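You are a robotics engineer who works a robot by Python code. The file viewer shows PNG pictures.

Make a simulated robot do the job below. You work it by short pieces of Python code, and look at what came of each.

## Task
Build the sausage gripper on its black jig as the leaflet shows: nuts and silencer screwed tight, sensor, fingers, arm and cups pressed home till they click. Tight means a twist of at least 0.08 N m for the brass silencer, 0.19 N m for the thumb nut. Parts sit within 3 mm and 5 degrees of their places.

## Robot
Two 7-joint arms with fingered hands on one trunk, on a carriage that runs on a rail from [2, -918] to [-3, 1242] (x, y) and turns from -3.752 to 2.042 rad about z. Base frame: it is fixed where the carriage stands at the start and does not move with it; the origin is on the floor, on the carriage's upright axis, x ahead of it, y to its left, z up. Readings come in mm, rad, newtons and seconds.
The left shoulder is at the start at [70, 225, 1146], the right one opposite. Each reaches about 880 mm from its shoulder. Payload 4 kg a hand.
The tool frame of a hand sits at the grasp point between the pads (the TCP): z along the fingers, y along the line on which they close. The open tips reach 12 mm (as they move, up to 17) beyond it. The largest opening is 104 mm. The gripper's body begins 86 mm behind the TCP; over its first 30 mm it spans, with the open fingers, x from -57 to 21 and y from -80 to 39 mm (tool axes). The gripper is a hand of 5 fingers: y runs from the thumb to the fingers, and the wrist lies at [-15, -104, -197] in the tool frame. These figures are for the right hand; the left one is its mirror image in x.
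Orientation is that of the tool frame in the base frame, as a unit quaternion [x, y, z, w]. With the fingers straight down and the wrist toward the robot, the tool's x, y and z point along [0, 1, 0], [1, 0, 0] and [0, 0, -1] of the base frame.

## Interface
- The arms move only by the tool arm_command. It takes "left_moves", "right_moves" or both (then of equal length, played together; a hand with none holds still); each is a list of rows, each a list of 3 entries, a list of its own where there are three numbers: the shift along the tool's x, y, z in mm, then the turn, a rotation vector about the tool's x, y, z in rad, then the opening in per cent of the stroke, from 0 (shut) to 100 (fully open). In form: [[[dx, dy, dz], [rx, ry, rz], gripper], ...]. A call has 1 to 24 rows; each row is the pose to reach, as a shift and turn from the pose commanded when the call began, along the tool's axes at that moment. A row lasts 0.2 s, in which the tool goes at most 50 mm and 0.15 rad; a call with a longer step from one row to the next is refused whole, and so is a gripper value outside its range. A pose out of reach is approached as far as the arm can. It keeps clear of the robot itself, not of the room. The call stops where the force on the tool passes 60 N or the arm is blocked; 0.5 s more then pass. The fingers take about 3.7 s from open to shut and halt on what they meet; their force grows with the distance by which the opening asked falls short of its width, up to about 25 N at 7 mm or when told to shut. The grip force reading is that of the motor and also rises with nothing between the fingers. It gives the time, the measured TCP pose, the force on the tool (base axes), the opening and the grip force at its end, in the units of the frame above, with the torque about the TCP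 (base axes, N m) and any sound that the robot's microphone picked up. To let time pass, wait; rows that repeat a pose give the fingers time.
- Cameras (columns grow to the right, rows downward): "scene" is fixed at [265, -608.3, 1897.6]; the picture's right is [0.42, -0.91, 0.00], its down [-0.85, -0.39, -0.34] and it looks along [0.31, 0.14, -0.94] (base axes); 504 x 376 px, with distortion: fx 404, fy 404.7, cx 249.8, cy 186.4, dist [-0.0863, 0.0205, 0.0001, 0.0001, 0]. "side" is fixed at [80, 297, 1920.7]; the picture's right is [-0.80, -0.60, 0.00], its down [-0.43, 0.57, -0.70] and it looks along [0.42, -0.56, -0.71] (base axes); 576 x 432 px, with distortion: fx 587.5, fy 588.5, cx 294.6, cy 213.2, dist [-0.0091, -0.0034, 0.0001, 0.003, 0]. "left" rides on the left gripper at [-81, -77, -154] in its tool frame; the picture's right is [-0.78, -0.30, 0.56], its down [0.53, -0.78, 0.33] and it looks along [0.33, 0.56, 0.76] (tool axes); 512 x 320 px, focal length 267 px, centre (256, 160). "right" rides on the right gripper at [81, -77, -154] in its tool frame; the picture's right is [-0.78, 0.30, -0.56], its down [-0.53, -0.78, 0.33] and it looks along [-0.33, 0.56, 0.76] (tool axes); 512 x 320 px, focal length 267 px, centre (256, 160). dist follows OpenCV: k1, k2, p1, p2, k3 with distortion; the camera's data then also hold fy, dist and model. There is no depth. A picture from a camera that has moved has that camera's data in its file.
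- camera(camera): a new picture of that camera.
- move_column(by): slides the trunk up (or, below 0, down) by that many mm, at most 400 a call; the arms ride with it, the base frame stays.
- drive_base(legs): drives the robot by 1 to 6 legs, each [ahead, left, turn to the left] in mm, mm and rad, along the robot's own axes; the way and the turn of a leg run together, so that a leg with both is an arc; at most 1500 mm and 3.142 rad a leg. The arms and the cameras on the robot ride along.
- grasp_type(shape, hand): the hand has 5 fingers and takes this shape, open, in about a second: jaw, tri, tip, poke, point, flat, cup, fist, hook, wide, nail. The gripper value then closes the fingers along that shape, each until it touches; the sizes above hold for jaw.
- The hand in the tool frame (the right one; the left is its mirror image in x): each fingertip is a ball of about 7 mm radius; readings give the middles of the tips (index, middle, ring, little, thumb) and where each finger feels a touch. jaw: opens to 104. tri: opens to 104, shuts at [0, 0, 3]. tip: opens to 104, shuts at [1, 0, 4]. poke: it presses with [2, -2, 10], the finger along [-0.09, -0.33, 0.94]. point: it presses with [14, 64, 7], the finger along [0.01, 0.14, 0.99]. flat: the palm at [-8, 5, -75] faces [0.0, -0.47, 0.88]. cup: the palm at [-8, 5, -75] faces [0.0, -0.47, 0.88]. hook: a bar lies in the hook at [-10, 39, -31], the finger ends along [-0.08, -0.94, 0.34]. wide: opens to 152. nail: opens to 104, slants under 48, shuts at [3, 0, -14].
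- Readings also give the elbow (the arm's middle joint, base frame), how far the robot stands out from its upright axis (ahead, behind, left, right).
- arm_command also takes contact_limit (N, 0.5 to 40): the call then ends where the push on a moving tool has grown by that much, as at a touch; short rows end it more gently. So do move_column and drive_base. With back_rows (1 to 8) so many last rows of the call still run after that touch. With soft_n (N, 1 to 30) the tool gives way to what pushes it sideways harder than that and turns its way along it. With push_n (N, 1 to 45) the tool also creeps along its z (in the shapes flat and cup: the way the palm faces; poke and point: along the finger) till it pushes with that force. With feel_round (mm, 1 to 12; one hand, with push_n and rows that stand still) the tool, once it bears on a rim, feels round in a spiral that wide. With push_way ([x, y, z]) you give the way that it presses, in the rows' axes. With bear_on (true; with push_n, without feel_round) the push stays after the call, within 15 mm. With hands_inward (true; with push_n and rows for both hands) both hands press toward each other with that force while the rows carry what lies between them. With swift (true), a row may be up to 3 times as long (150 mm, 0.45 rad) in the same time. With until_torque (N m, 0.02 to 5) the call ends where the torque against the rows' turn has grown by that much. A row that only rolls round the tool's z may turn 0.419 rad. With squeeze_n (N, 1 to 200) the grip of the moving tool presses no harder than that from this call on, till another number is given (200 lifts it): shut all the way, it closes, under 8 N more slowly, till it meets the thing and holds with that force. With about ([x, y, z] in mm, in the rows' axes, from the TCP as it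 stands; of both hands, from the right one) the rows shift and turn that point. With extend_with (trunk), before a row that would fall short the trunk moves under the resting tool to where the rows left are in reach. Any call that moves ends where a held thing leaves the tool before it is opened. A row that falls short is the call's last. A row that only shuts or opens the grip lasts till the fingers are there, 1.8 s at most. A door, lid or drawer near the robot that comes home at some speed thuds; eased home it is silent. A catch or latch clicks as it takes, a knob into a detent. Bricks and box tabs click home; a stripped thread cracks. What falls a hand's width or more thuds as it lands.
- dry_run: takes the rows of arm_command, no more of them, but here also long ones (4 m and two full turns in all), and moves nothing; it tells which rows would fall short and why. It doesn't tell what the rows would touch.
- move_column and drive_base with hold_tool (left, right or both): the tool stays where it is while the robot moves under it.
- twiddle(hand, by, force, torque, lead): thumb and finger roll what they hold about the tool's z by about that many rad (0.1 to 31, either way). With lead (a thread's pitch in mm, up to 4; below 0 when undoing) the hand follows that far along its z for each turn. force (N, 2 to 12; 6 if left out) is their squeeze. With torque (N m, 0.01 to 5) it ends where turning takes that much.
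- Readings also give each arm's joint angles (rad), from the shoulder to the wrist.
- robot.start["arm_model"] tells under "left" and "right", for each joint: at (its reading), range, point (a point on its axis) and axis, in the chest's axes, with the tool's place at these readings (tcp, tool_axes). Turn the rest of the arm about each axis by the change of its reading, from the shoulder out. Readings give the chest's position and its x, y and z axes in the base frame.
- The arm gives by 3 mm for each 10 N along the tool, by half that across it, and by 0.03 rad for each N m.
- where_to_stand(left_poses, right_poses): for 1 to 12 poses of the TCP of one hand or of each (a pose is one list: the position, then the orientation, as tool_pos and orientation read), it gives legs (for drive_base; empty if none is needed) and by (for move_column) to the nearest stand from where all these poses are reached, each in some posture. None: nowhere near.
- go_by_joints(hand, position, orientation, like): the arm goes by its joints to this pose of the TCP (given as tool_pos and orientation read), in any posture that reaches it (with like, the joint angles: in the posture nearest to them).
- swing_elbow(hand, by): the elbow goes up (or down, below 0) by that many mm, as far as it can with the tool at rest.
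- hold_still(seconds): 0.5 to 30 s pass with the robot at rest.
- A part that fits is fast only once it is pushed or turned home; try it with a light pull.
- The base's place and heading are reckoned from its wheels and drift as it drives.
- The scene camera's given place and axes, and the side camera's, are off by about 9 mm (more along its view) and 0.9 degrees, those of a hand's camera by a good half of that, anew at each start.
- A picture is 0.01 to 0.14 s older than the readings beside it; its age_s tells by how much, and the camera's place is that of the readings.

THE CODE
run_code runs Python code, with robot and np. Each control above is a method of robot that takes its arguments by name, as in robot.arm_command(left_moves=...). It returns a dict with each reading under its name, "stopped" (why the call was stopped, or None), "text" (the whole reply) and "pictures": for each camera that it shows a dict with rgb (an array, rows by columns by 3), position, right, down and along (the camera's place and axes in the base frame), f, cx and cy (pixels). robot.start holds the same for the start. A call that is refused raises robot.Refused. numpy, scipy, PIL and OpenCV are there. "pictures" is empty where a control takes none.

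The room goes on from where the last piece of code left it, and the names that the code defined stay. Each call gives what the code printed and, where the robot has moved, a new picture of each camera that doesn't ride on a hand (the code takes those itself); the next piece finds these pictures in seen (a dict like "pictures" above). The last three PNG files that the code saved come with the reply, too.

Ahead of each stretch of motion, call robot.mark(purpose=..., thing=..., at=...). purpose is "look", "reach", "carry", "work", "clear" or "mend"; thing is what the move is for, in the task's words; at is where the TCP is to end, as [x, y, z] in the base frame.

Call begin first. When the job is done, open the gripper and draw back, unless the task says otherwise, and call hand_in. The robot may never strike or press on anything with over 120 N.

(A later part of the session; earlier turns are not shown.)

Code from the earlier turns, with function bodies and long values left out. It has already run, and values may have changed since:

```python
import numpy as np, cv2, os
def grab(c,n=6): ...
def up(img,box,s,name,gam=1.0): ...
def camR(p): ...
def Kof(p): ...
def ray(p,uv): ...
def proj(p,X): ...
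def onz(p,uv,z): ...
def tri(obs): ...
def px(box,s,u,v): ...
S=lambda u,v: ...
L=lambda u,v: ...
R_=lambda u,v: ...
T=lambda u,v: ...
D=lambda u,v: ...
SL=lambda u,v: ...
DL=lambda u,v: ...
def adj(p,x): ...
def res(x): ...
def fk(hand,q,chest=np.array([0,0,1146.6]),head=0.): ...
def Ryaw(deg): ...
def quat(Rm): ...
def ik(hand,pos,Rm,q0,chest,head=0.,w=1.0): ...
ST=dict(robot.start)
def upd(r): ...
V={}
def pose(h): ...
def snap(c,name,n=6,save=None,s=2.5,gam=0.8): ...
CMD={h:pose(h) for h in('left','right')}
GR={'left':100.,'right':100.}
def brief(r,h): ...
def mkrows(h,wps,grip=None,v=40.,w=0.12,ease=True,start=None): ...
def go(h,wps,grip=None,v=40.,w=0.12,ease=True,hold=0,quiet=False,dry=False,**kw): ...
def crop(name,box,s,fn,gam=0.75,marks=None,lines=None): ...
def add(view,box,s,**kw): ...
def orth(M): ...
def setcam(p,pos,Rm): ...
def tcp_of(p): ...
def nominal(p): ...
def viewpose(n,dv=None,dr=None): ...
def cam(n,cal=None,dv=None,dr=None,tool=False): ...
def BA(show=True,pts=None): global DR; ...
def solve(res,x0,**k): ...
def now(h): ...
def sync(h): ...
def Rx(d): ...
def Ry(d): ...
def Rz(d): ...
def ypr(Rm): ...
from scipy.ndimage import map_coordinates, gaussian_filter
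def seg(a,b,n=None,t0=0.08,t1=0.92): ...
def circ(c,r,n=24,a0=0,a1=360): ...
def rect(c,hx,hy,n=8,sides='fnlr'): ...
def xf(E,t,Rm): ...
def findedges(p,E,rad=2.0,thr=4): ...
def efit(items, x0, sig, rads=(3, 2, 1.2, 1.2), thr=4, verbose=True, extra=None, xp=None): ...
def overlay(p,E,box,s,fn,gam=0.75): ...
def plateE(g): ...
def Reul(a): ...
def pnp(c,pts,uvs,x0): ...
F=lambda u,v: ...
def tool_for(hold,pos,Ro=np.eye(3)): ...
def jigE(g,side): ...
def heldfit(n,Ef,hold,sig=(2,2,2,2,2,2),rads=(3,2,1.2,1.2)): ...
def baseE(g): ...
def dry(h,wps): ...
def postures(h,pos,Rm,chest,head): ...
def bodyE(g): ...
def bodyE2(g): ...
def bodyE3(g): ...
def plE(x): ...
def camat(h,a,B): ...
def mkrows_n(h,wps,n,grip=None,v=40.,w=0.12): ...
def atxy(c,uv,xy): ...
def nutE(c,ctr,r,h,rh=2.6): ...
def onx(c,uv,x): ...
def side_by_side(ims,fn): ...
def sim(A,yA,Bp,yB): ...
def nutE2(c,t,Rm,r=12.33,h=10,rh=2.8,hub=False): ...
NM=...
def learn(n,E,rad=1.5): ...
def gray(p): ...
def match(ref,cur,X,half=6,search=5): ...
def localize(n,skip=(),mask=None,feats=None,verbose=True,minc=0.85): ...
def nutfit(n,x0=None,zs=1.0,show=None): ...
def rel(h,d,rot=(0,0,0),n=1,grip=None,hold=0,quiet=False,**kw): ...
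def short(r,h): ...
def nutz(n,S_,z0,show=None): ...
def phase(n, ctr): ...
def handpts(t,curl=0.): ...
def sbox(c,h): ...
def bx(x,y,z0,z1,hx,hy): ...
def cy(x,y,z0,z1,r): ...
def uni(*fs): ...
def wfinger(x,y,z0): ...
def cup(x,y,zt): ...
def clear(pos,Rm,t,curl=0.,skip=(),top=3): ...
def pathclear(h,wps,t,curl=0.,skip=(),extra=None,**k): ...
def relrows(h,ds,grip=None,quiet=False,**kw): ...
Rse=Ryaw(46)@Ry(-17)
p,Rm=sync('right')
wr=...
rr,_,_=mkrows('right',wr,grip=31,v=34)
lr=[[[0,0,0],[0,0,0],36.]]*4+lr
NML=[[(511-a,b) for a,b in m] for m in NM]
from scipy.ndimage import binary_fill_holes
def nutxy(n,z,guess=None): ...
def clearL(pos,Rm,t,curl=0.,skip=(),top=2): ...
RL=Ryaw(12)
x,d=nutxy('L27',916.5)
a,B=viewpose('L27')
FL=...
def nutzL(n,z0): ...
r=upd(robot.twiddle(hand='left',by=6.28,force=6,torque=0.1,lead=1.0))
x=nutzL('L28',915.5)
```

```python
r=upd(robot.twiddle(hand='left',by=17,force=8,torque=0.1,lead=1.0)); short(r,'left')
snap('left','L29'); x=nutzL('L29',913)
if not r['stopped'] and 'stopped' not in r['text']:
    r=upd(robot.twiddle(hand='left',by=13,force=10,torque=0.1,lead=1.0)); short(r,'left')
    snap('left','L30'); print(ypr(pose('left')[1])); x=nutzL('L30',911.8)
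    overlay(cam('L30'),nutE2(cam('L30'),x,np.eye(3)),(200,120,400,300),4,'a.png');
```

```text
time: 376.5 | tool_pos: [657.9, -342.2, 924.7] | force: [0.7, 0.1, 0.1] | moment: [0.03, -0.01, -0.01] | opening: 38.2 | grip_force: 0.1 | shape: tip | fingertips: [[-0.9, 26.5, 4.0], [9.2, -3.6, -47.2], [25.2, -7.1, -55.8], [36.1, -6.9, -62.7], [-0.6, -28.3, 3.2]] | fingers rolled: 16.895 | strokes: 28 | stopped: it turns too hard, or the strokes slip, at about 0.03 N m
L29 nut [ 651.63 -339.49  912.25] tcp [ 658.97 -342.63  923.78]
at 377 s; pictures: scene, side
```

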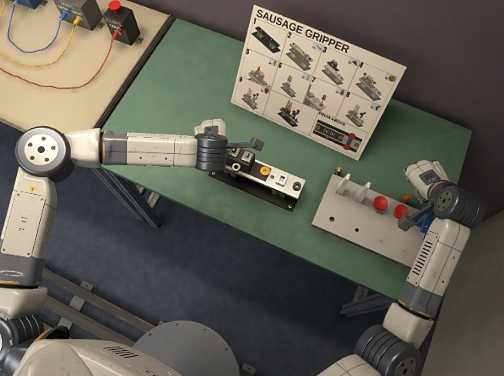

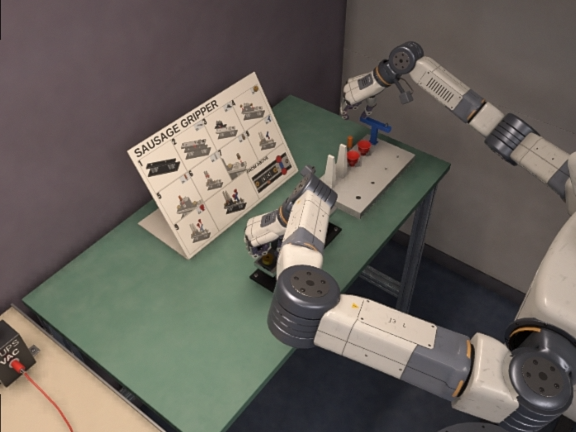

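```python
print(ST['text']); print(ypr(pose('left')[1]))
snap('scene','S29'); snap('side','D29')
crop('L29',(0,0,512,320),2.5,'a.png',0.6)
side_by_side([crop('S29',(185,105,315,220),6,None),crop('D29',(230,180,350,295),6,None)],'b.png')
```

```text
time: 376.5
left_tool_pos: [657.9, -342.2, 924.7]
left_orientation: [0.487, 0.873, -0.003, 0.009]
left_force: [0.7, 0.1, 0.1]
left_moment: [0.03, -0.01, -0.01]
left_opening: 38.2
left_grip_force: 0.1
left_shape: tip
left_fingertips: [[-0.9, 26.5, 4.0], [9.2, -3.6, -47.2], [25.2, -7.1, -55.8], [36.1, -6.9, -62.7], [-0.6, -28.3, 3.2]]
left_joint angles: [1.747, 0.358, -1.894, 1.478, 1.101, -1.396, 1.766]
left_elbow: [392.3, -118.2, 1192.0]
right_tool_pos: [744.5, -837.7, 967.1]
right_orientation: [0.371, 0.917, -0.057, 0.137]
right_force: [-0.2, -0.6, 0.0]
right_moment: [0.0, 0.0, -0.01]
right_opening: 33.2
right_grip_force: 0.0
right_shape: tip
right_fingertips: [[-0.3, 23.2, 4.3], [-8.7, -3.6, -46.4], [-24.8, -6.2, -55.4], [-36.8, -7.4, -61.0], [0.2, -23.9, 2.8]]
right_joint angles: [1.208, 0.654, -0.606, 0.935, 1.14, -1.286, -0.885]
right_elbow: [336.4, -867.7, 1061.5]
trunk travel left (down, up): [-639.0, 301.0]
robot x, y, heading: [-3.0, -446.5, 0.005]
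stands out: [787.0, 228.0, 1909.0, 692.0]
chest position: [0.7, -446.4, 1142.6]
chest axes: [[1.0, 0.0044, 0.0], [-0.0044, 1.0, -0.0001], [0.0, 0.0001, 1.0]]
fingers rolled: 16.895
strokes: 28
stopped: it turns too hard, or the strokes slip, at about 0.03 N m
[31.69 -0.2  -1.07]
at 377 s; pictures: a.png, b.png
```

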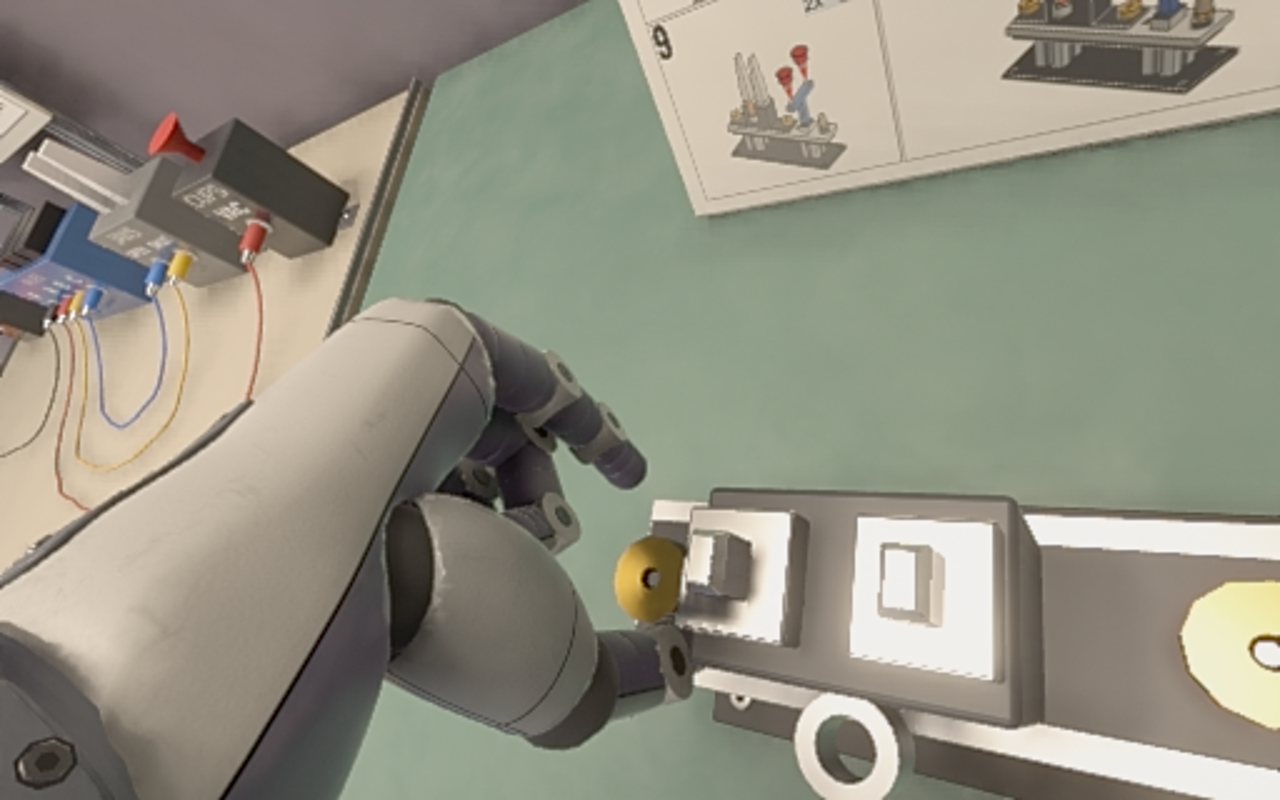

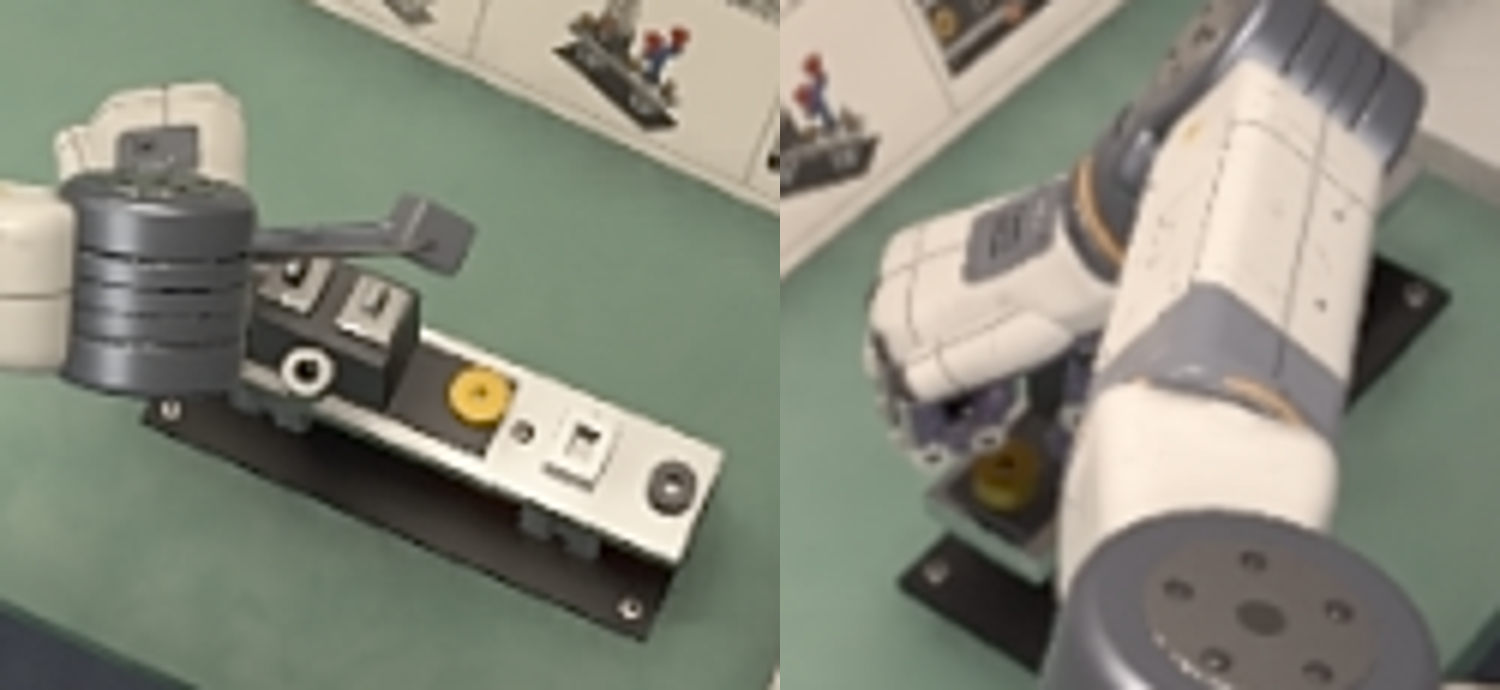

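```python
robot.mark(purpose='mend',thing='thumb nut',at=[651.7,-339,913])
CMD['left']=viewpose('L29')
go('left',[((652.2,-339.4,920),Ryaw(18)),((651.7,-339.4,913.2),Ryaw(14))],grip=31,v=5,w=0.1,quiet=True); short(ST,'left')
snap('left','L30'); x=nutzL('L30',912.2); print(ypr(viewpose('L30')[1]))
a,B=localize('L30',feats=FL,mask=[])
overlay(cam('L30'),nutE2(cam('L30'),x,np.eye(3)),(200,120,400,300),4,'a.png');
```

```text
stopped: None | err [-0.9  1.4 -0.6] [0.16 0.02 0.22]
time: 377.7 | tool_pos: [650.8, -338.0, 912.6] | force: [-0.1, -0.6, 0.4] | moment: [0.0, 0.02, 0.02] | opening: 31.9 | grip_force: 0.2 | shape: tip | fingertips: [[0.3, 22.6, 3.2], [9.2, -3.6, -47.2], [25.0, -6.9, -54.6], [37.0, -8.2, -61.9], [0.1, -24.2, 3.1]]
L30 nut [ 651.6  -339.47  911.62] tcp [ 650.56 -338.27  912.7 ]
[14.23  0.16  0.27]
dv [ 0.31 -0.93 -0.12  0.07  0.34 -0.03] {'ring': 0.6, 'j1': 0.13, 'j2': 0.21, 'j0': 1.15, 'scr': 0.42}
at 378 s; pictures: scene, side, a.png
```

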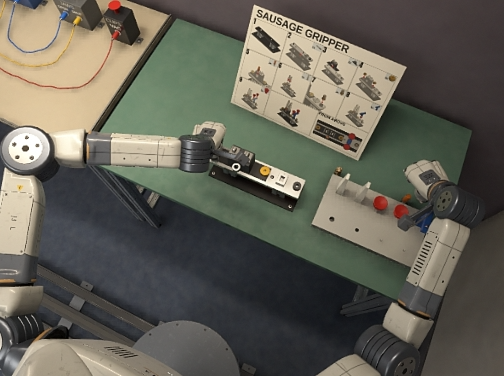

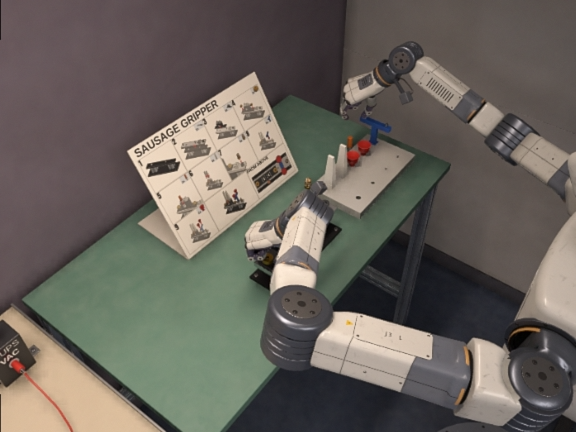

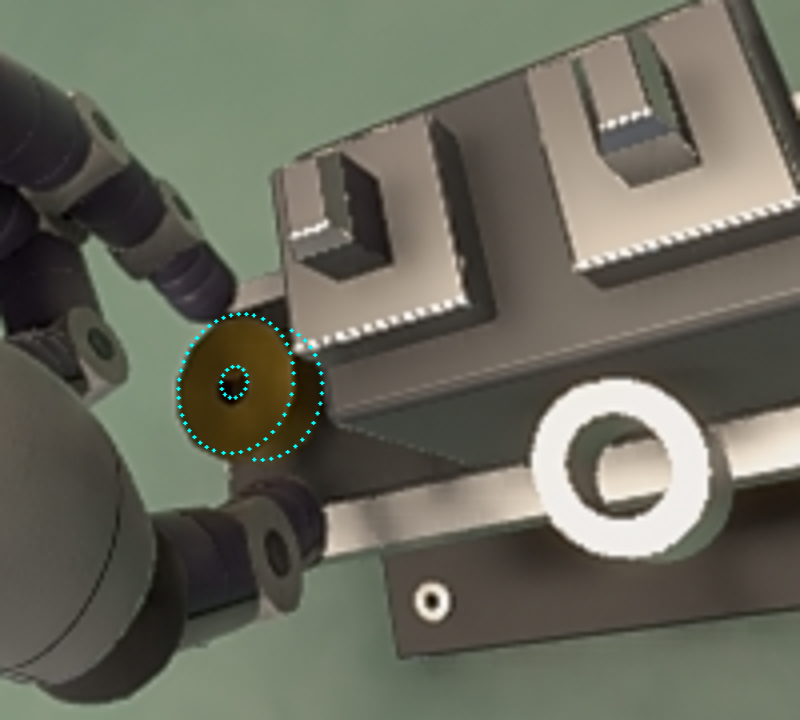

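```python
robot.mark(purpose='work',thing='thumb nut',at=[651,-339,912.5])
x,d=nutxy('L30',912.1); print(d)
rel('left',[d[0],d[1],0],grip=0,hold=1,squeeze_n=10)
r=upd(robot.twiddle(hand='left',by=7.5,force=10)); short(r,'left')
snap('left','L31'); print(ypr(pose('left')[1])); x=nutzL('L31',911.5); x,d=nutxy('L31',911.5); print(d)
overlay(cam('L31'),nutE2(cam('L31'),x,np.eye(3)),(200,120,400,300),4,'a.png');
```

```text
[ 0.08 -1.27 -0.59]
time: 378.6 | tool_pos: [651.6, -338.9, 913.8] | force: [-0.5, -0.1, -0.5] | moment: [0.06, -0.02, 0.04] | opening: 22.7 | grip_force: 9.4 | shape: tip | fingertips: [[-1.0, 16.8, 3.8], [9.1, -4.2, -47.7], [24.8, -6.9, -56.3], [35.7, -7.3, -61.3], [0.0, -19.3, 3.0]] | touch: [[0.5, 13.1, 4.1], -, -, -, [1.0, -12.7, 2.3]]
time: 403.0 | tool_pos: [651.8, -339.1, 913.8] | force: [0.3, 0.2, 0.3] | moment: [0.02, 0.01, 0.0] | opening: 30.4 | grip_force: 0.0 | shape: tip | fingertips: [[-6.3, 21.9, 4.5], [9.4, -1.9, -40.6], [24.9, -5.2, -49.6], [35.5, -7.9, -56.7], [6.4, -22.0, 3.3]] | fingers rolled: 7.121 | strokes: 12
[14.22  0.07  0.09]
L31 nut [ 651.61 -339.47  912.88] tcp [ 651.55 -341.62  913.78]
[ 0.69  1.56 -2.28]
at 403 s; pictures: scene, side, a.png
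```

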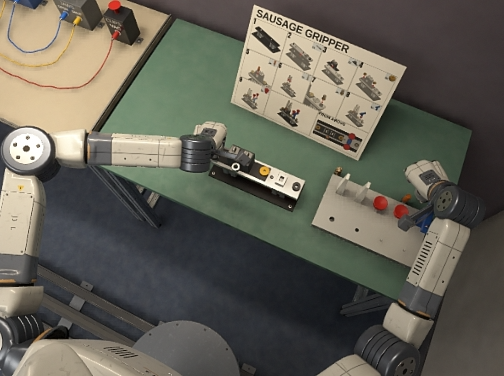

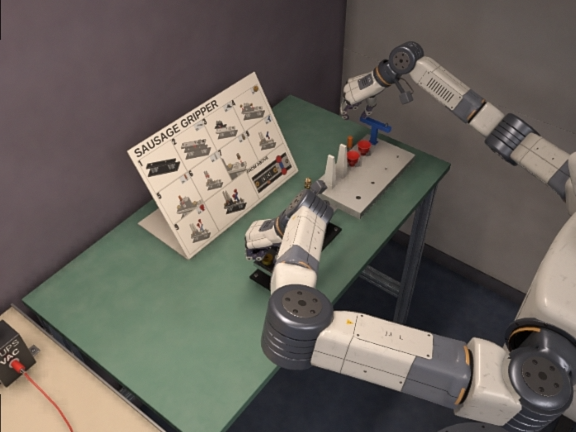

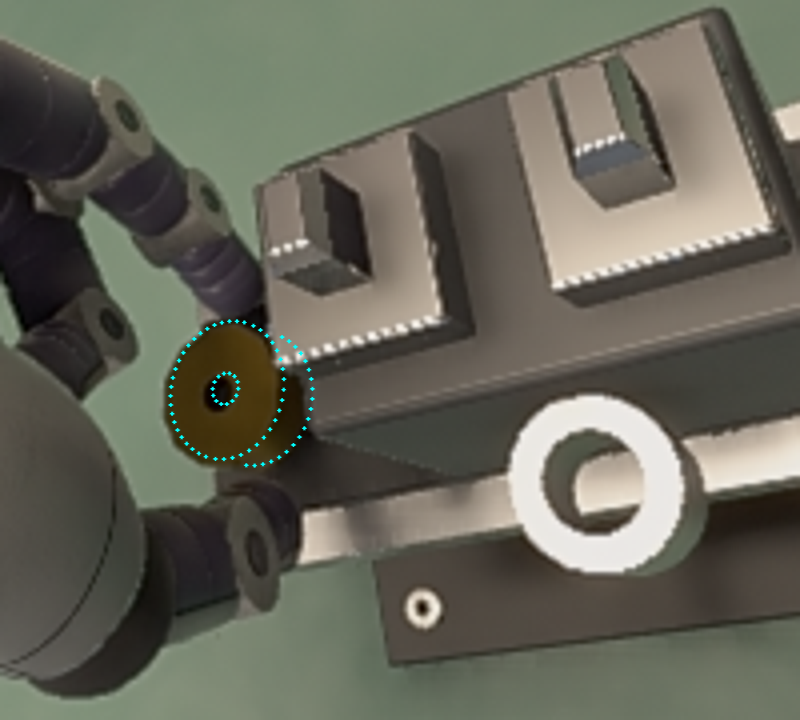

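```python
rel('left',[0.4,1.1,-0.9],grip=0,hold=2,squeeze_n=200)
snap('left','L32'); x,d=nutxy('L32',911.8); print(d)
rel('left',[0,0,0],rot=[0,0,-36],n=18,until_torque=0.28)
snap('left','L33'); x,d=nutxy('L33',911.8); print(d,ypr(pose('left')[1]))
side_by_side([crop(n,(222,175,302,255),6,None,0.6) for n in('L31','L32','L33')],'a.png')
```

```text
time: 404.1 | tool_pos: [650.2, -338.3, 910.3] | force: [0.5, -0.6, 0.4] | mean force: [-0.21, -0.55, 0.5] | moment: [0.0, 0.01, 0.07] | opening: 21.3 | grip_force: 18.6 | shape: tip | fingertips: [[-0.2, 15.6, 4.2], [8.2, -4.0, -51.1], [24.9, -6.8, -59.6], [35.9, -8.5, -65.0], [-0.6, -17.0, 2.9]] | touch: [[-1.1, 12.1, 4.3], -, -, -, [0.3, -11.6, 2.8]]
[-0.66 -0.31  0.85]
time: 408.3 | tool_pos: [648.1, -350.2, 914.6] | force: [-3.1, -15.7, -0.4] | moment: [-0.02, 0.01, -0.03] | opening: 11.6 | grip_force: 24.5 | shape: tip | fingertips: [[-1.9, 5.7, 0.9], [8.4, -3.3, -59.1], [25.4, -3.4, -64.5], [36.7, -6.3, -69.9], [-5.7, -2.1, -1.1]]
[-0.21 -0.55 -2.57] [-22.27  -0.13  -0.22]
at 408 s; pictures: scene, side, a.png
```

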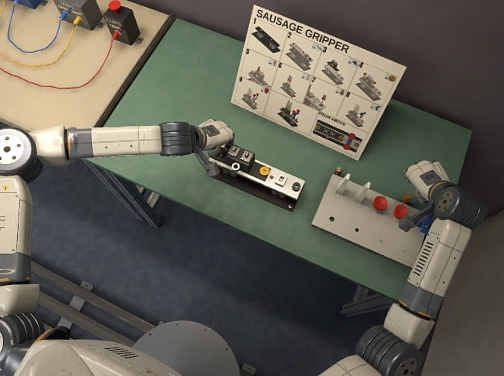

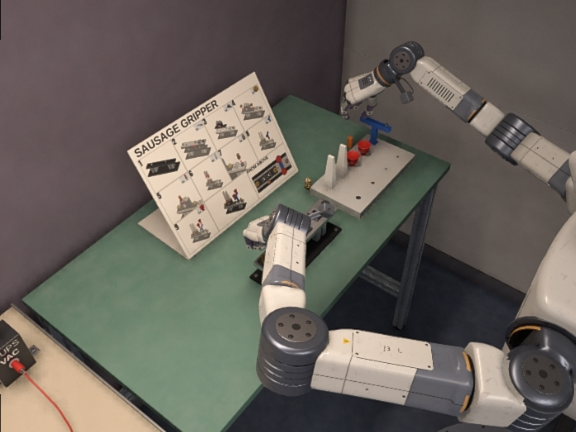

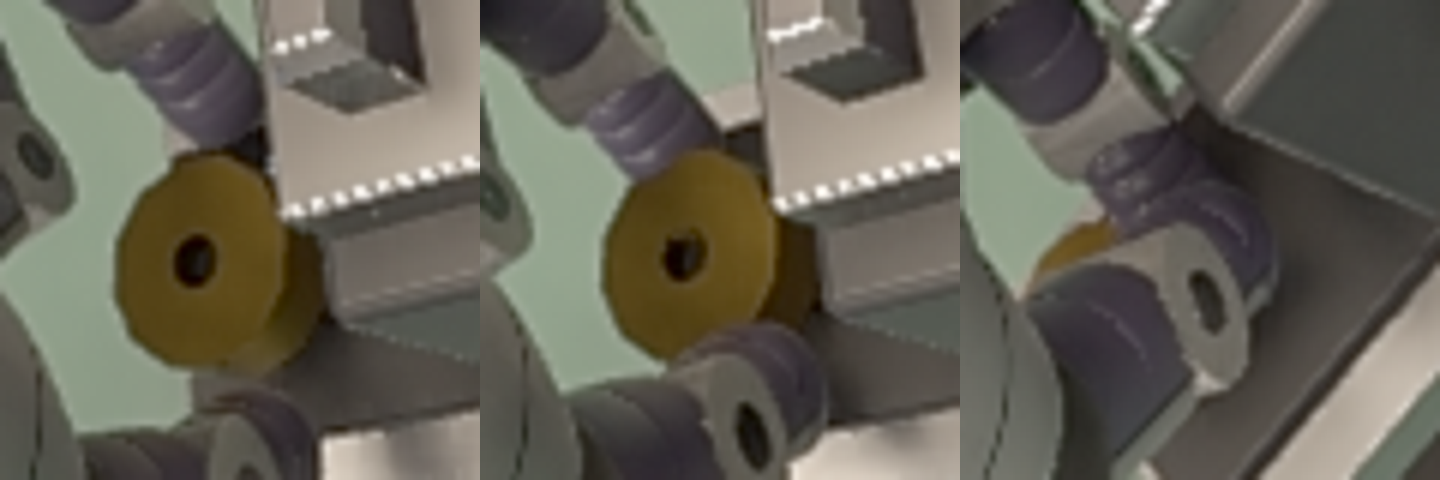

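```python
robot.mark(purpose='mend',thing='thumb nut',at=[651,-338.5,912.5])
rel('left',[0,0,0],grip=34,hold=1)
snap('left','L34',save='a.png',gam=0.6); x,d=nutxy('L34',911.8); print(x,d,ypr(pose('left')[1]))
```

```text
time: 410.8 | tool_pos: [649.3, -350.8, 917.6] | force: [-0.3, -0.3, 0.0] | mean force: [-0.01, -0.44, 0.09] | moment: [-0.02, 0.01, 0.01] | opening: 33.2 | grip_force: 0.0 | shape: tip | fingertips: [[1.1, 30.4, 4.8], [8.9, -2.5, -46.8], [24.6, -7.1, -55.7], [35.7, -7.9, -61.9], [-0.7, -26.6, 2.2]]
[ 652.22 -337.89  911.8 ] [ 3.11 13.45 -5.7 ] [-22.43  -0.44  -0.57]
at 411 s; pictures: scene, side, a.png
```

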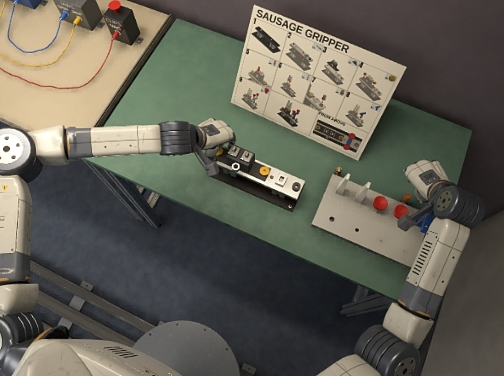

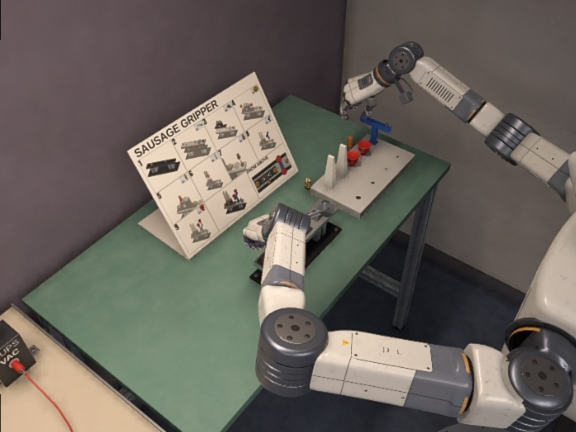

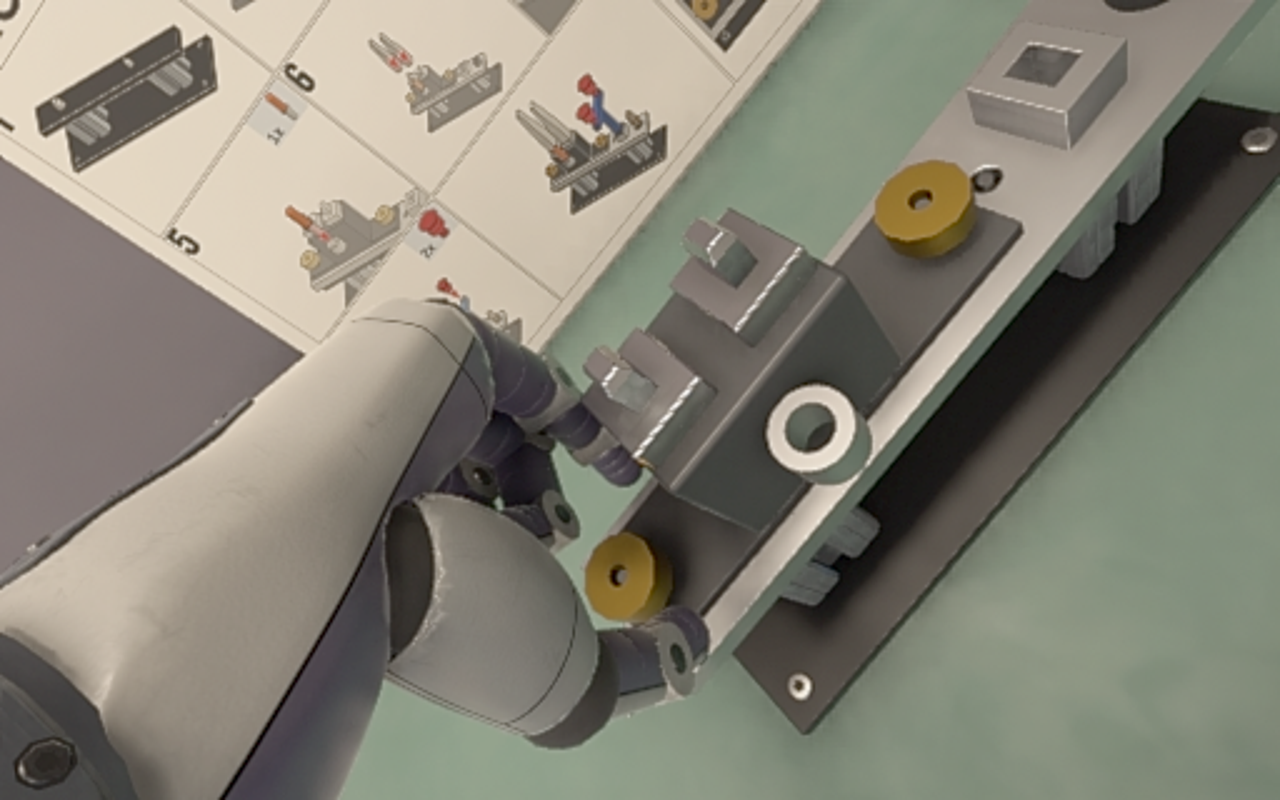

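```python
CMD['left']=viewpose('L34')
go('left',[((x[0]-0.5,x[1]-1.5,916),Ryaw(-10)),((x[0]-0.7,x[1]-0.8,912.8),Ryaw(8))],v=5,w=0.12,quiet=True)
snap('left','L35'); x,d=nutxy('L35',911.8); print(x,d,ST['left_force'])
if np.hypot(*d[:2])>0.7 or abs(d[2]+0.8)>1:
    rel('left',[d[0],d[1],d[2]+0.8],quiet=True)
    snap('left','L35'); x,d=nutxy('L35',911.8); print(x,d)
def phaseL(n,ctr):
    global NM
    k=NM; NM=NML
    try: return phase(n,ctr)
    finally: NM=k
for n in('L30','L31','L32','L34','L35'): print(n,phaseL(n,nutxy(n,911.8)[0]))
overlay(cam('L35'),nutE2(cam('L35'),x,np.eye(3)),(200,120,400,300),4,'a.png');
```

```text
stopped: None | err [ 3.28 13.19 -3.7 ] [0.56 0.12 0.6 ]
[ 654.03 -326.25  911.8 ] [-0.27 -0.43  3.29] [0.0, 0.8, 0.2]
[ 653.42 -328.92  911.8 ] [-1.03 -0.78 -0.49]
L30 (np.float64(11.0), np.float64(0.13))
L31 (np.float64(6.3), np.float64(0.28))
L32 (np.float64(8.7), np.float64(0.17))
L34 (np.float64(5.7), np.float64(0.13))
L35 (np.float64(23.1), np.float64(0.75))
at 413 s; pictures: scene, side, a.png
```

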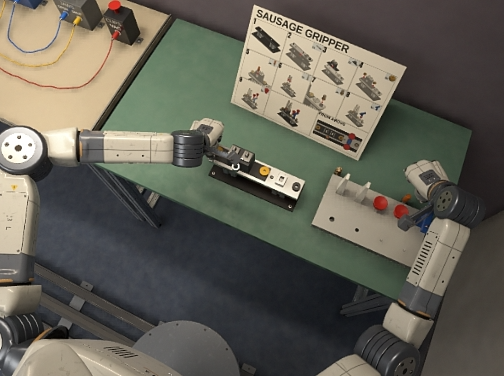

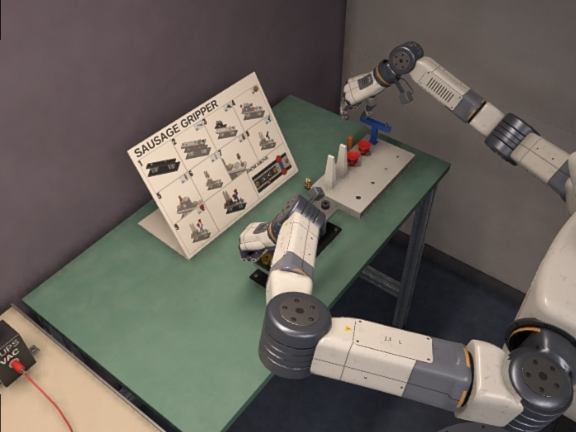

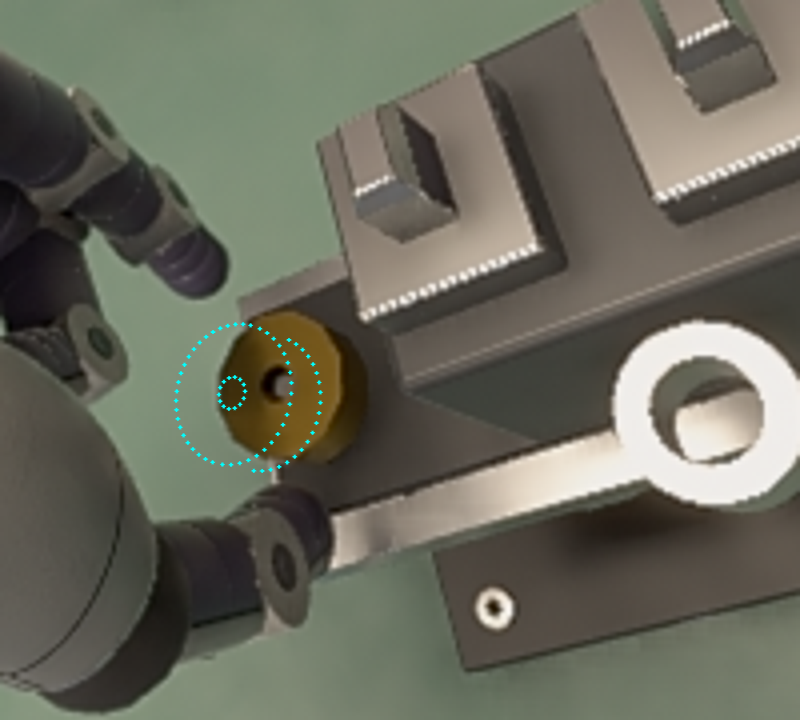

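```python
def nutxy(n,z,guess=(651.7,-338.5)):
    V[n]['mask']=NM if V[n]['cam']=='right' else NML; c=cam(n); a,B=viewpose(n); f=c['fl']
    # score of a ring of brass around a bore, searched over a grid
    gold=(f[...,0]-f[...,2])/(f[...,0]+f[...,2]+5); best=None
    ring=np.vstack([circ((0,0,0),r,16)[:,:3] for r in(4.5,8,11)]); hole=np.vstack([circ((0,0,0),r,8)[:,:3] for r in(.5,1.8)])
    for dx in np.arange(-6,6.1,.5):
        for dy in np.arange(-6,6.1,.5):
            g=np.array([guess[0]+dx,guess[1]+dy,z]); u=proj(c,ring+g); w=proj(c,hole+g)
            s=map_coordinates(f[...,0]-f[...,2],[u[:,1],u[:,0]],order=1).mean()-map_coordinates(f[...,0]-f[...,2],[w[:,1],w[:,0]],order=1).mean()
            if best is None or s>best[0]: best=(s,g)
    x=efit([(c,lambda x:nutE2(c,x[:3],np.eye(3)))],best[1],[1,1,.01],rads=(1.2,1),verbose=False)
    return x,x-a
x,d=nutxy('L35',911.8); print(x,d,phaseL('L35',x))
rel('left',[d[0],d[1],0.3],n=2,quiet=True)
snap('left','L36'); x,d=nutxy('L36',911.8); print(x,d,phaseL('L36',x),ST['left_force'])
overlay(cam('L36'),nutE2(cam('L36'),x,np.eye(3)),(200,120,400,300),4,'a.png');
```

```text
[ 651.88 -338.46  911.8 ] [ -2.57 -10.32  -0.48] (np.float64(2.0), np.float64(0.17))
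[ 651.94 -337.33  911.8 ] [-0.29 -1.16 -0.68] (np.float64(3.8), np.float64(0.07)) [0.2, 0.2, -0.5]
at 414 s; pictures: scene, side, a.png
```

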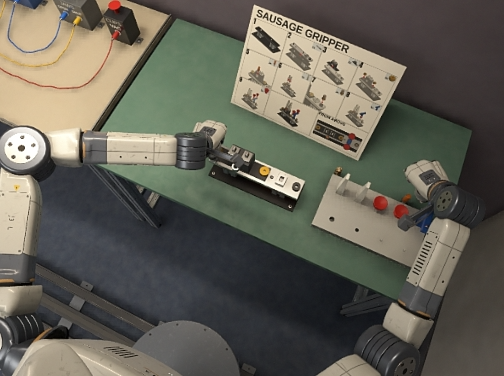

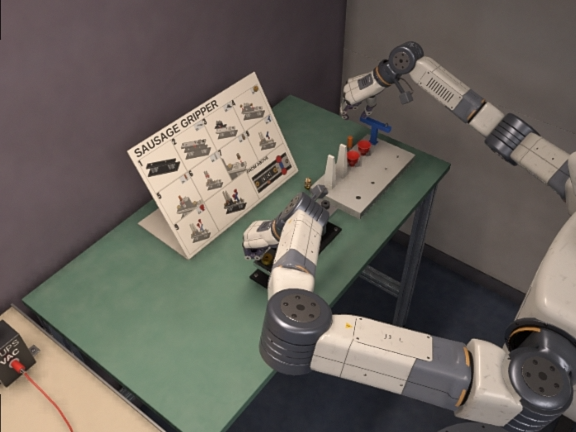

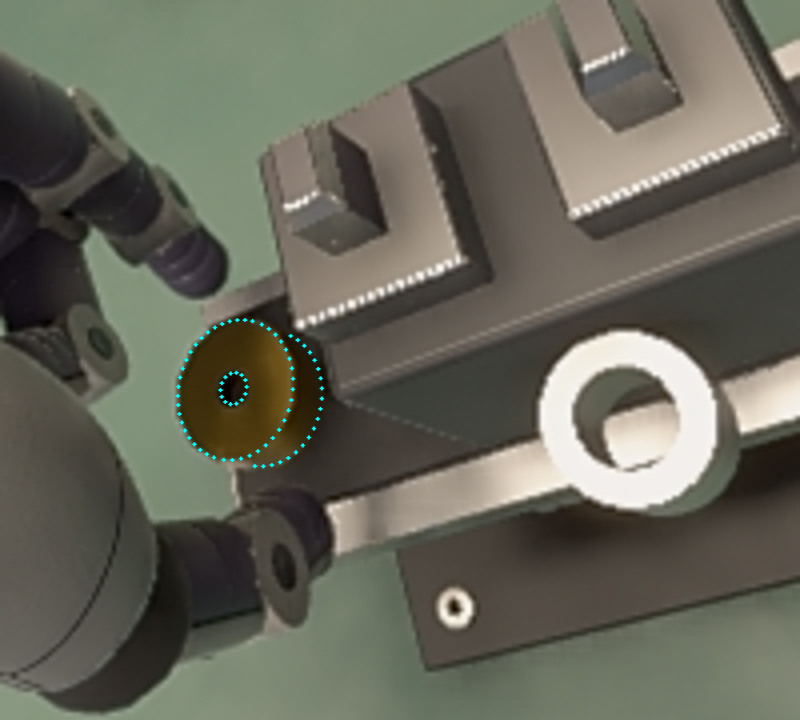

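```python
robot.mark(purpose='work',thing='thumb nut',at=[652,-337,912.5])
rel('left',[0,0,0],grip=0,hold=2)
rel('left',[0,0,0],rot=[0,0,-11],n=6,until_torque=0.27)
snap('left','L37'); x,d=nutxy('L37',911.8); print(x,d,phaseL('L37',x),ypr(pose('left')[1]))
crop('L37',(222,175,302,255),6,'a.png',0.6);
```

```text
time: 415.9 | tool_pos: [653.3, -332.2, 912.1] | force: [2.1, 6.3, 0.0] | mean force: [1.02, 2.47, 0.38] | moment: [0.0, -0.1, 0.02] | opening: 9.7 | grip_force: 24.8 | shape: tip | fingertips: [[-0.4, 11.6, 4.9], [9.0, -2.5, -56.1], [25.1, -6.2, -62.4], [35.9, -7.4, -69.3], [2.6, -16.5, 2.3]] | touch: [[-1.7, 7.4, 5.0], -, -, -, [1.0, -13.6, 1.9]]
time: 417.6 | tool_pos: [652.4, -332.0, 911.8] | force: [2.0, 10.9, 0.3] | moment: [0.05, -0.12, 0.0] | opening: 9.7 | grip_force: 24.9 | shape: tip | fingertips: [[-0.4, 11.6, 4.9], [8.2, -2.5, -59.4], [25.6, -5.4, -65.6], [36.6, -5.0, -69.5], [-0.8, -16.6, 1.5]] | touch: [[-2.1, 8.3, 4.9], -, -, -, [-3.2, -13.4, 1.7]]
[ 649.7  -338.99  911.8 ] [-2.4  -7.86  0.03] (np.float64(29.8), np.float64(0.14)) [-1.94  0.01  0.81]
at 418 s; pictures: scene, side, a.png
```

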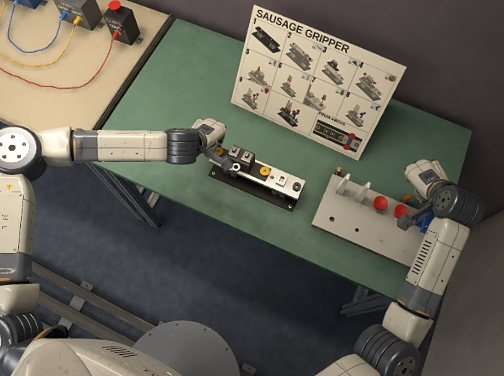

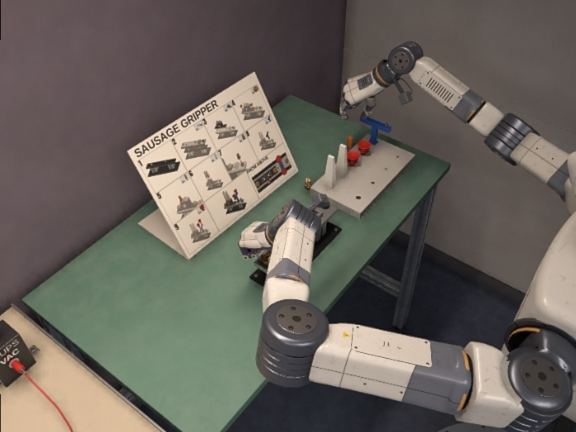

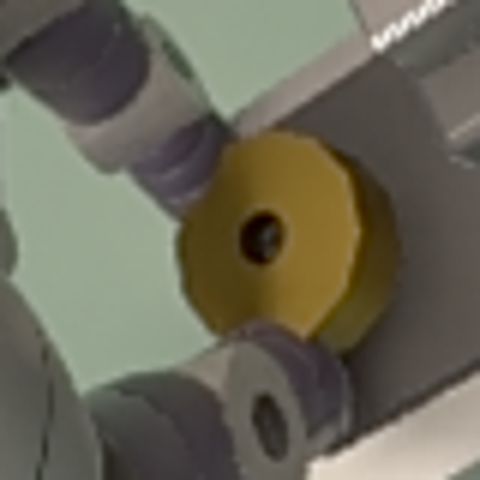

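```python
robot.mark(purpose='mend',thing='thumb nut',at=[652,-338,912.5])
rel('left',[0,0,0],grip=40)
r=upd(robot.grasp_type(shape='tri',hand='left')); GR['left']=100; short(r,'left')
snap('left','L38'); x,d=nutxy('L38',911.8); print(x,d,phaseL('L38',x),ypr(pose('left')[1]))
rel('left',[0,0,0],rot=[0,0,12],n=2,grip=40,hold=2)
snap('left','L39'); x,d=nutxy('L39',911.8); print(x,d,phaseL('L39',x),ypr(pose('left')[1]))
side_by_side([crop(n,(180,110,380,300),3.5,None,0.6) for n in('L38','L39')],'a.png')
```

```text
time: 419.9 | tool_pos: [652.8, -330.2, 912.1] | force: [0.1, 0.4, 0.1] | mean force: [0.02, 1.63, -0.07] | moment: [0.0, -0.01, 0.01] | opening: 44.3 | grip_force: 0.1 | shape: tip | fingertips: [[-1.3, 28.4, 4.1], [8.1, -4.9, -47.7], [25.3, -6.1, -55.4], [36.3, -8.5, -63.0], [-0.3, -30.2, 2.6]]
time: 420.8 | tool_pos: [652.9, -330.0, 912.1] | force: [0.7, -0.5, -0.1] | moment: [0.01, 0.01, -0.04] | opening: 94.0 | grip_force: 0.1 | shape: tri | fingertips: [[-8.3, 56.2, 4.2], [9.2, 53.7, 4.0], [25.3, -6.1, -55.4], [36.0, -8.2, -61.8], [0.3, -58.9, 2.0]]
[ 650.5  -338.79  911.8 ] [-2.43 -9.41  0.1 ] (np.float64(3.4), np.float64(0.14)) [-1.95 -0.06  1.22]
time: 423.1 | tool_pos: [649.7, -337.2, 912.9] | force: [-0.4, 0.2, 0.2] | mean force: [-0.08, -0.24, 0.05] | moment: [0.01, 0.02, 0.01] | opening: 41.9 | grip_force: 0.1 | shape: tri | fingertips: [[-9.2, 27.8, 4.2], [8.6, 28.2, 4.6], [25.3, -6.1, -55.4], [36.0, -8.2, -61.8], [-0.1, -27.3, 3.5]]
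[ 649.73 -338.99  911.8 ] [ 0.38 -2.28 -1.35] (np.float64(3.2), np.float64(0.11)) [ 9.49 -0.05  0.65]
at 423 s; pictures: scene, side, a.png
```

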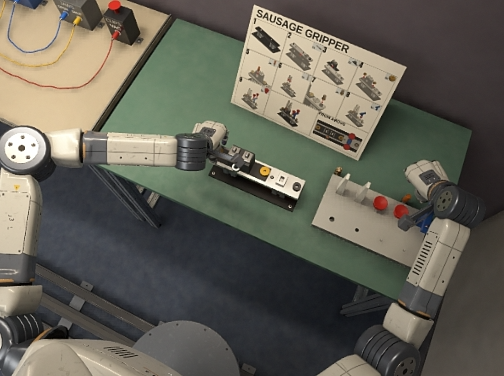

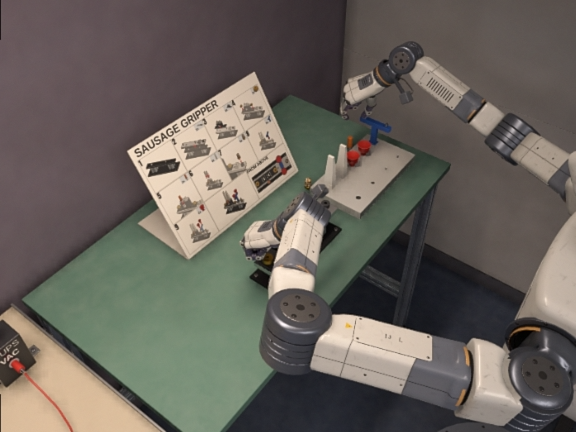

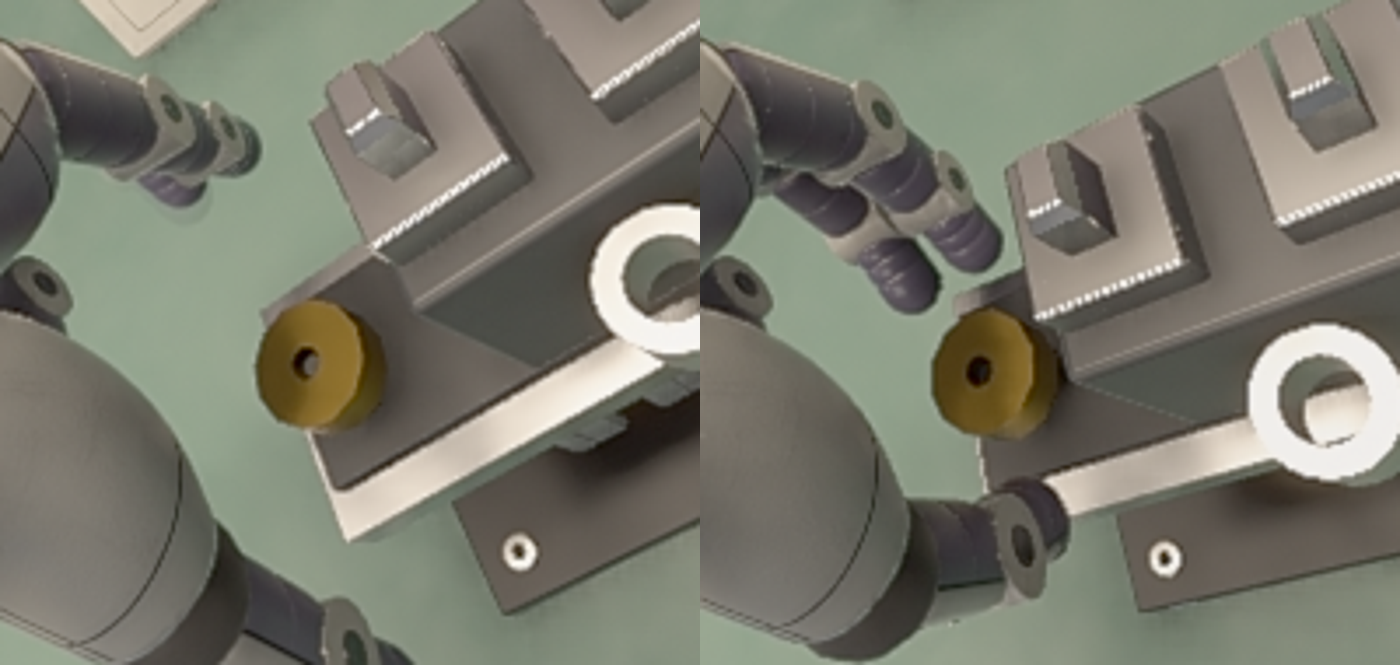

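```python
robot.mark(purpose='work',thing='thumb nut',at=[650,-339,912.5])
rel('left',[-0.5,-2.2,-0.3],quiet=True)
rel('left',[0,0,0],grip=0,hold=1,squeeze_n=20)
snap('left','L40'); x,d=nutxy('L40',911.8); print(x,d,phaseL('L40',x),ypr(pose('left')[1]))
rel('left',[0,0,0],rot=[0,0,-12],n=6,until_torque=0.26)
snap('left','L41'); x,d=nutxy('L41',911.8); print(x,d,phaseL('L41',x),ypr(pose('left')[1]))
side_by_side([crop(n,(212,165,312,265),6,None,0.6) for n in('L40','L41')],'a.png')
```

```text
time: 425.4 | tool_pos: [650.4, -338.1, 912.7] | force: [-0.4, -0.6, 0.0] | mean force: [0.16, -0.42, 0.17] | moment: [-0.02, -0.02, 0.01] | opening: 16.9 | grip_force: 19.0 | shape: tri | fingertips: [[-10.1, 14.1, 3.7], [9.1, 15.5, 4.7], [24.8, -6.7, -62.6], [36.3, -6.7, -67.1], [-1.4, -17.0, 3.4]] | touch: [[-7.7, 10.1, 4.4], [6.5, 11.5, 4.0], -, -, [0.8, -12.0, 3.0]]
[ 651.36 -337.35  911.8 ] [ 1.04  0.42 -1.52] (np.float64(2.3), np.float64(0.09)) [ 9.49 -0.05  0.65]
time: 427.2 | tool_pos: [650.5, -337.9, 911.5] | force: [0.2, 1.7, 0.2] | moment: [-0.01, 0.01, 0.14] | opening: 15.5 | grip_force: 19.9 | shape: tri | fingertips: [[-9.1, 15.4, 4.6], [10.1, 13.9, 2.7], [26.1, -4.0, -65.6], [36.9, -5.9, -70.8], [-3.5, -15.6, 3.4]] | touch: [[-8.3, 11.4, 4.8], [8.2, 10.1, 3.0], -, -, [-1.2, -11.8, 2.4]]
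[ 651.24 -339.    911.8 ] [ 0.58 -0.24 -0.46] (np.float64(3.5), np.float64(0.09)) [-2.11  0.09  0.73]
at 428 s; pictures: scene, side, a.png
```

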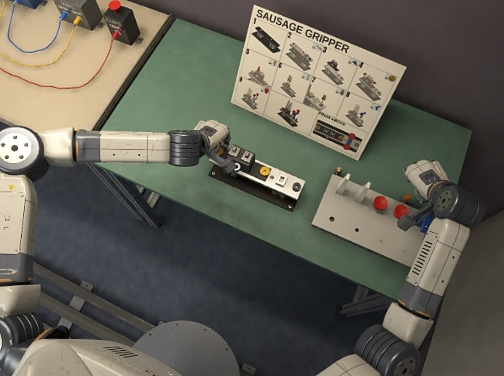

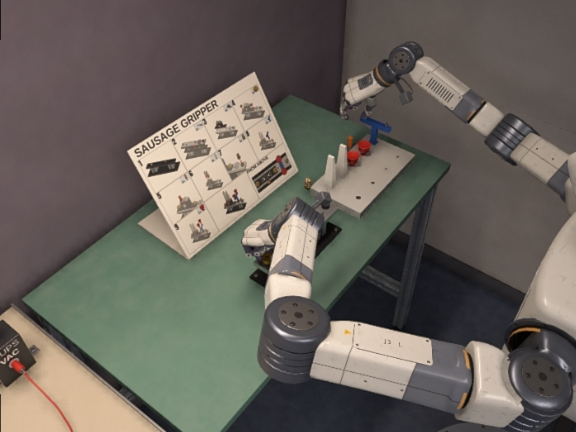

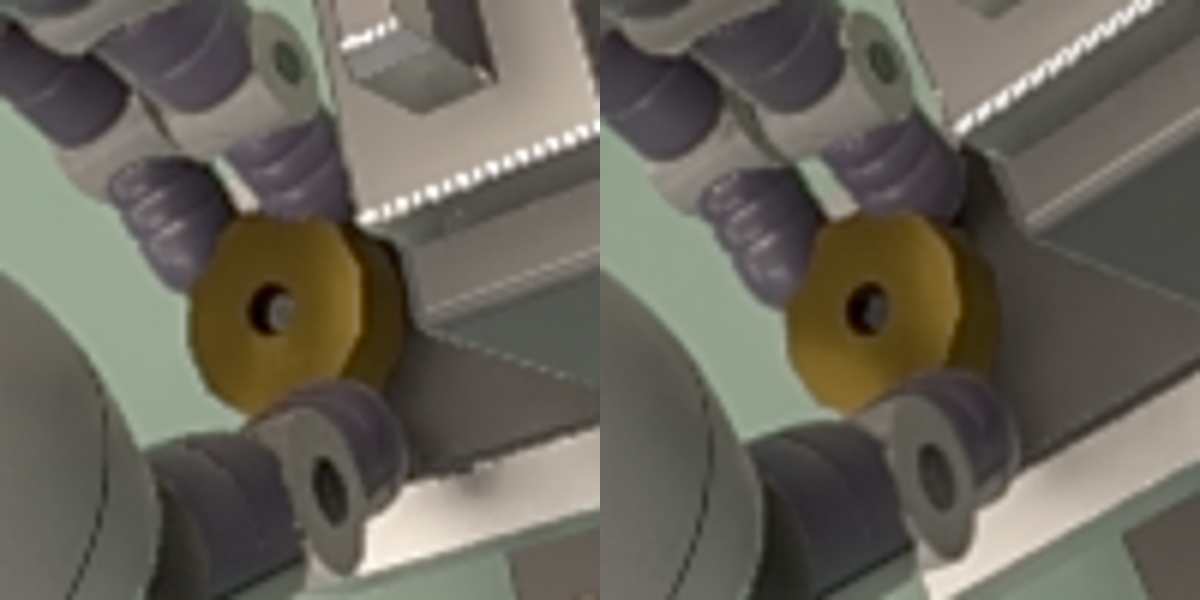

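```python
rel('left',[0,0,0],rot=[0,0,-15],n=9,until_torque=0.14,squeeze_n=200)
snap('left','L42'); x,d=nutxy('L42',911.8); print(x,d,phaseL('L42',x),ypr(pose('left')[1]))
crop('L42',(212,165,312,265),6,'a.png',0.6);
```

```text
time: 433.7 | tool_pos: [651.5, -335.8, 912.4] | force: [1.3, 6.2, 1.6] | moment: [0.0, -0.02, 0.03] | opening: 14.3 | grip_force: 25.3 | shape: tri | fingertips: [[-7.2, 15.8, 3.3], [9.6, 10.6, 3.4], [26.1, -4.0, -65.6], [36.9, -5.9, -70.8], [-3.5, -15.6, 3.4]] | touch: [[-7.5, 12.0, 4.0], [5.6, 6.2, 2.5], -, -, [-3.1, -11.2, 2.3]]
[ 651.17 -338.74  911.8 ] [-0.83 -3.27 -0.74] (np.float64(9.9), np.float64(0.08)) [-17.24   0.26   0.62]
at 435 s; pictures: scene, side, a.png
```

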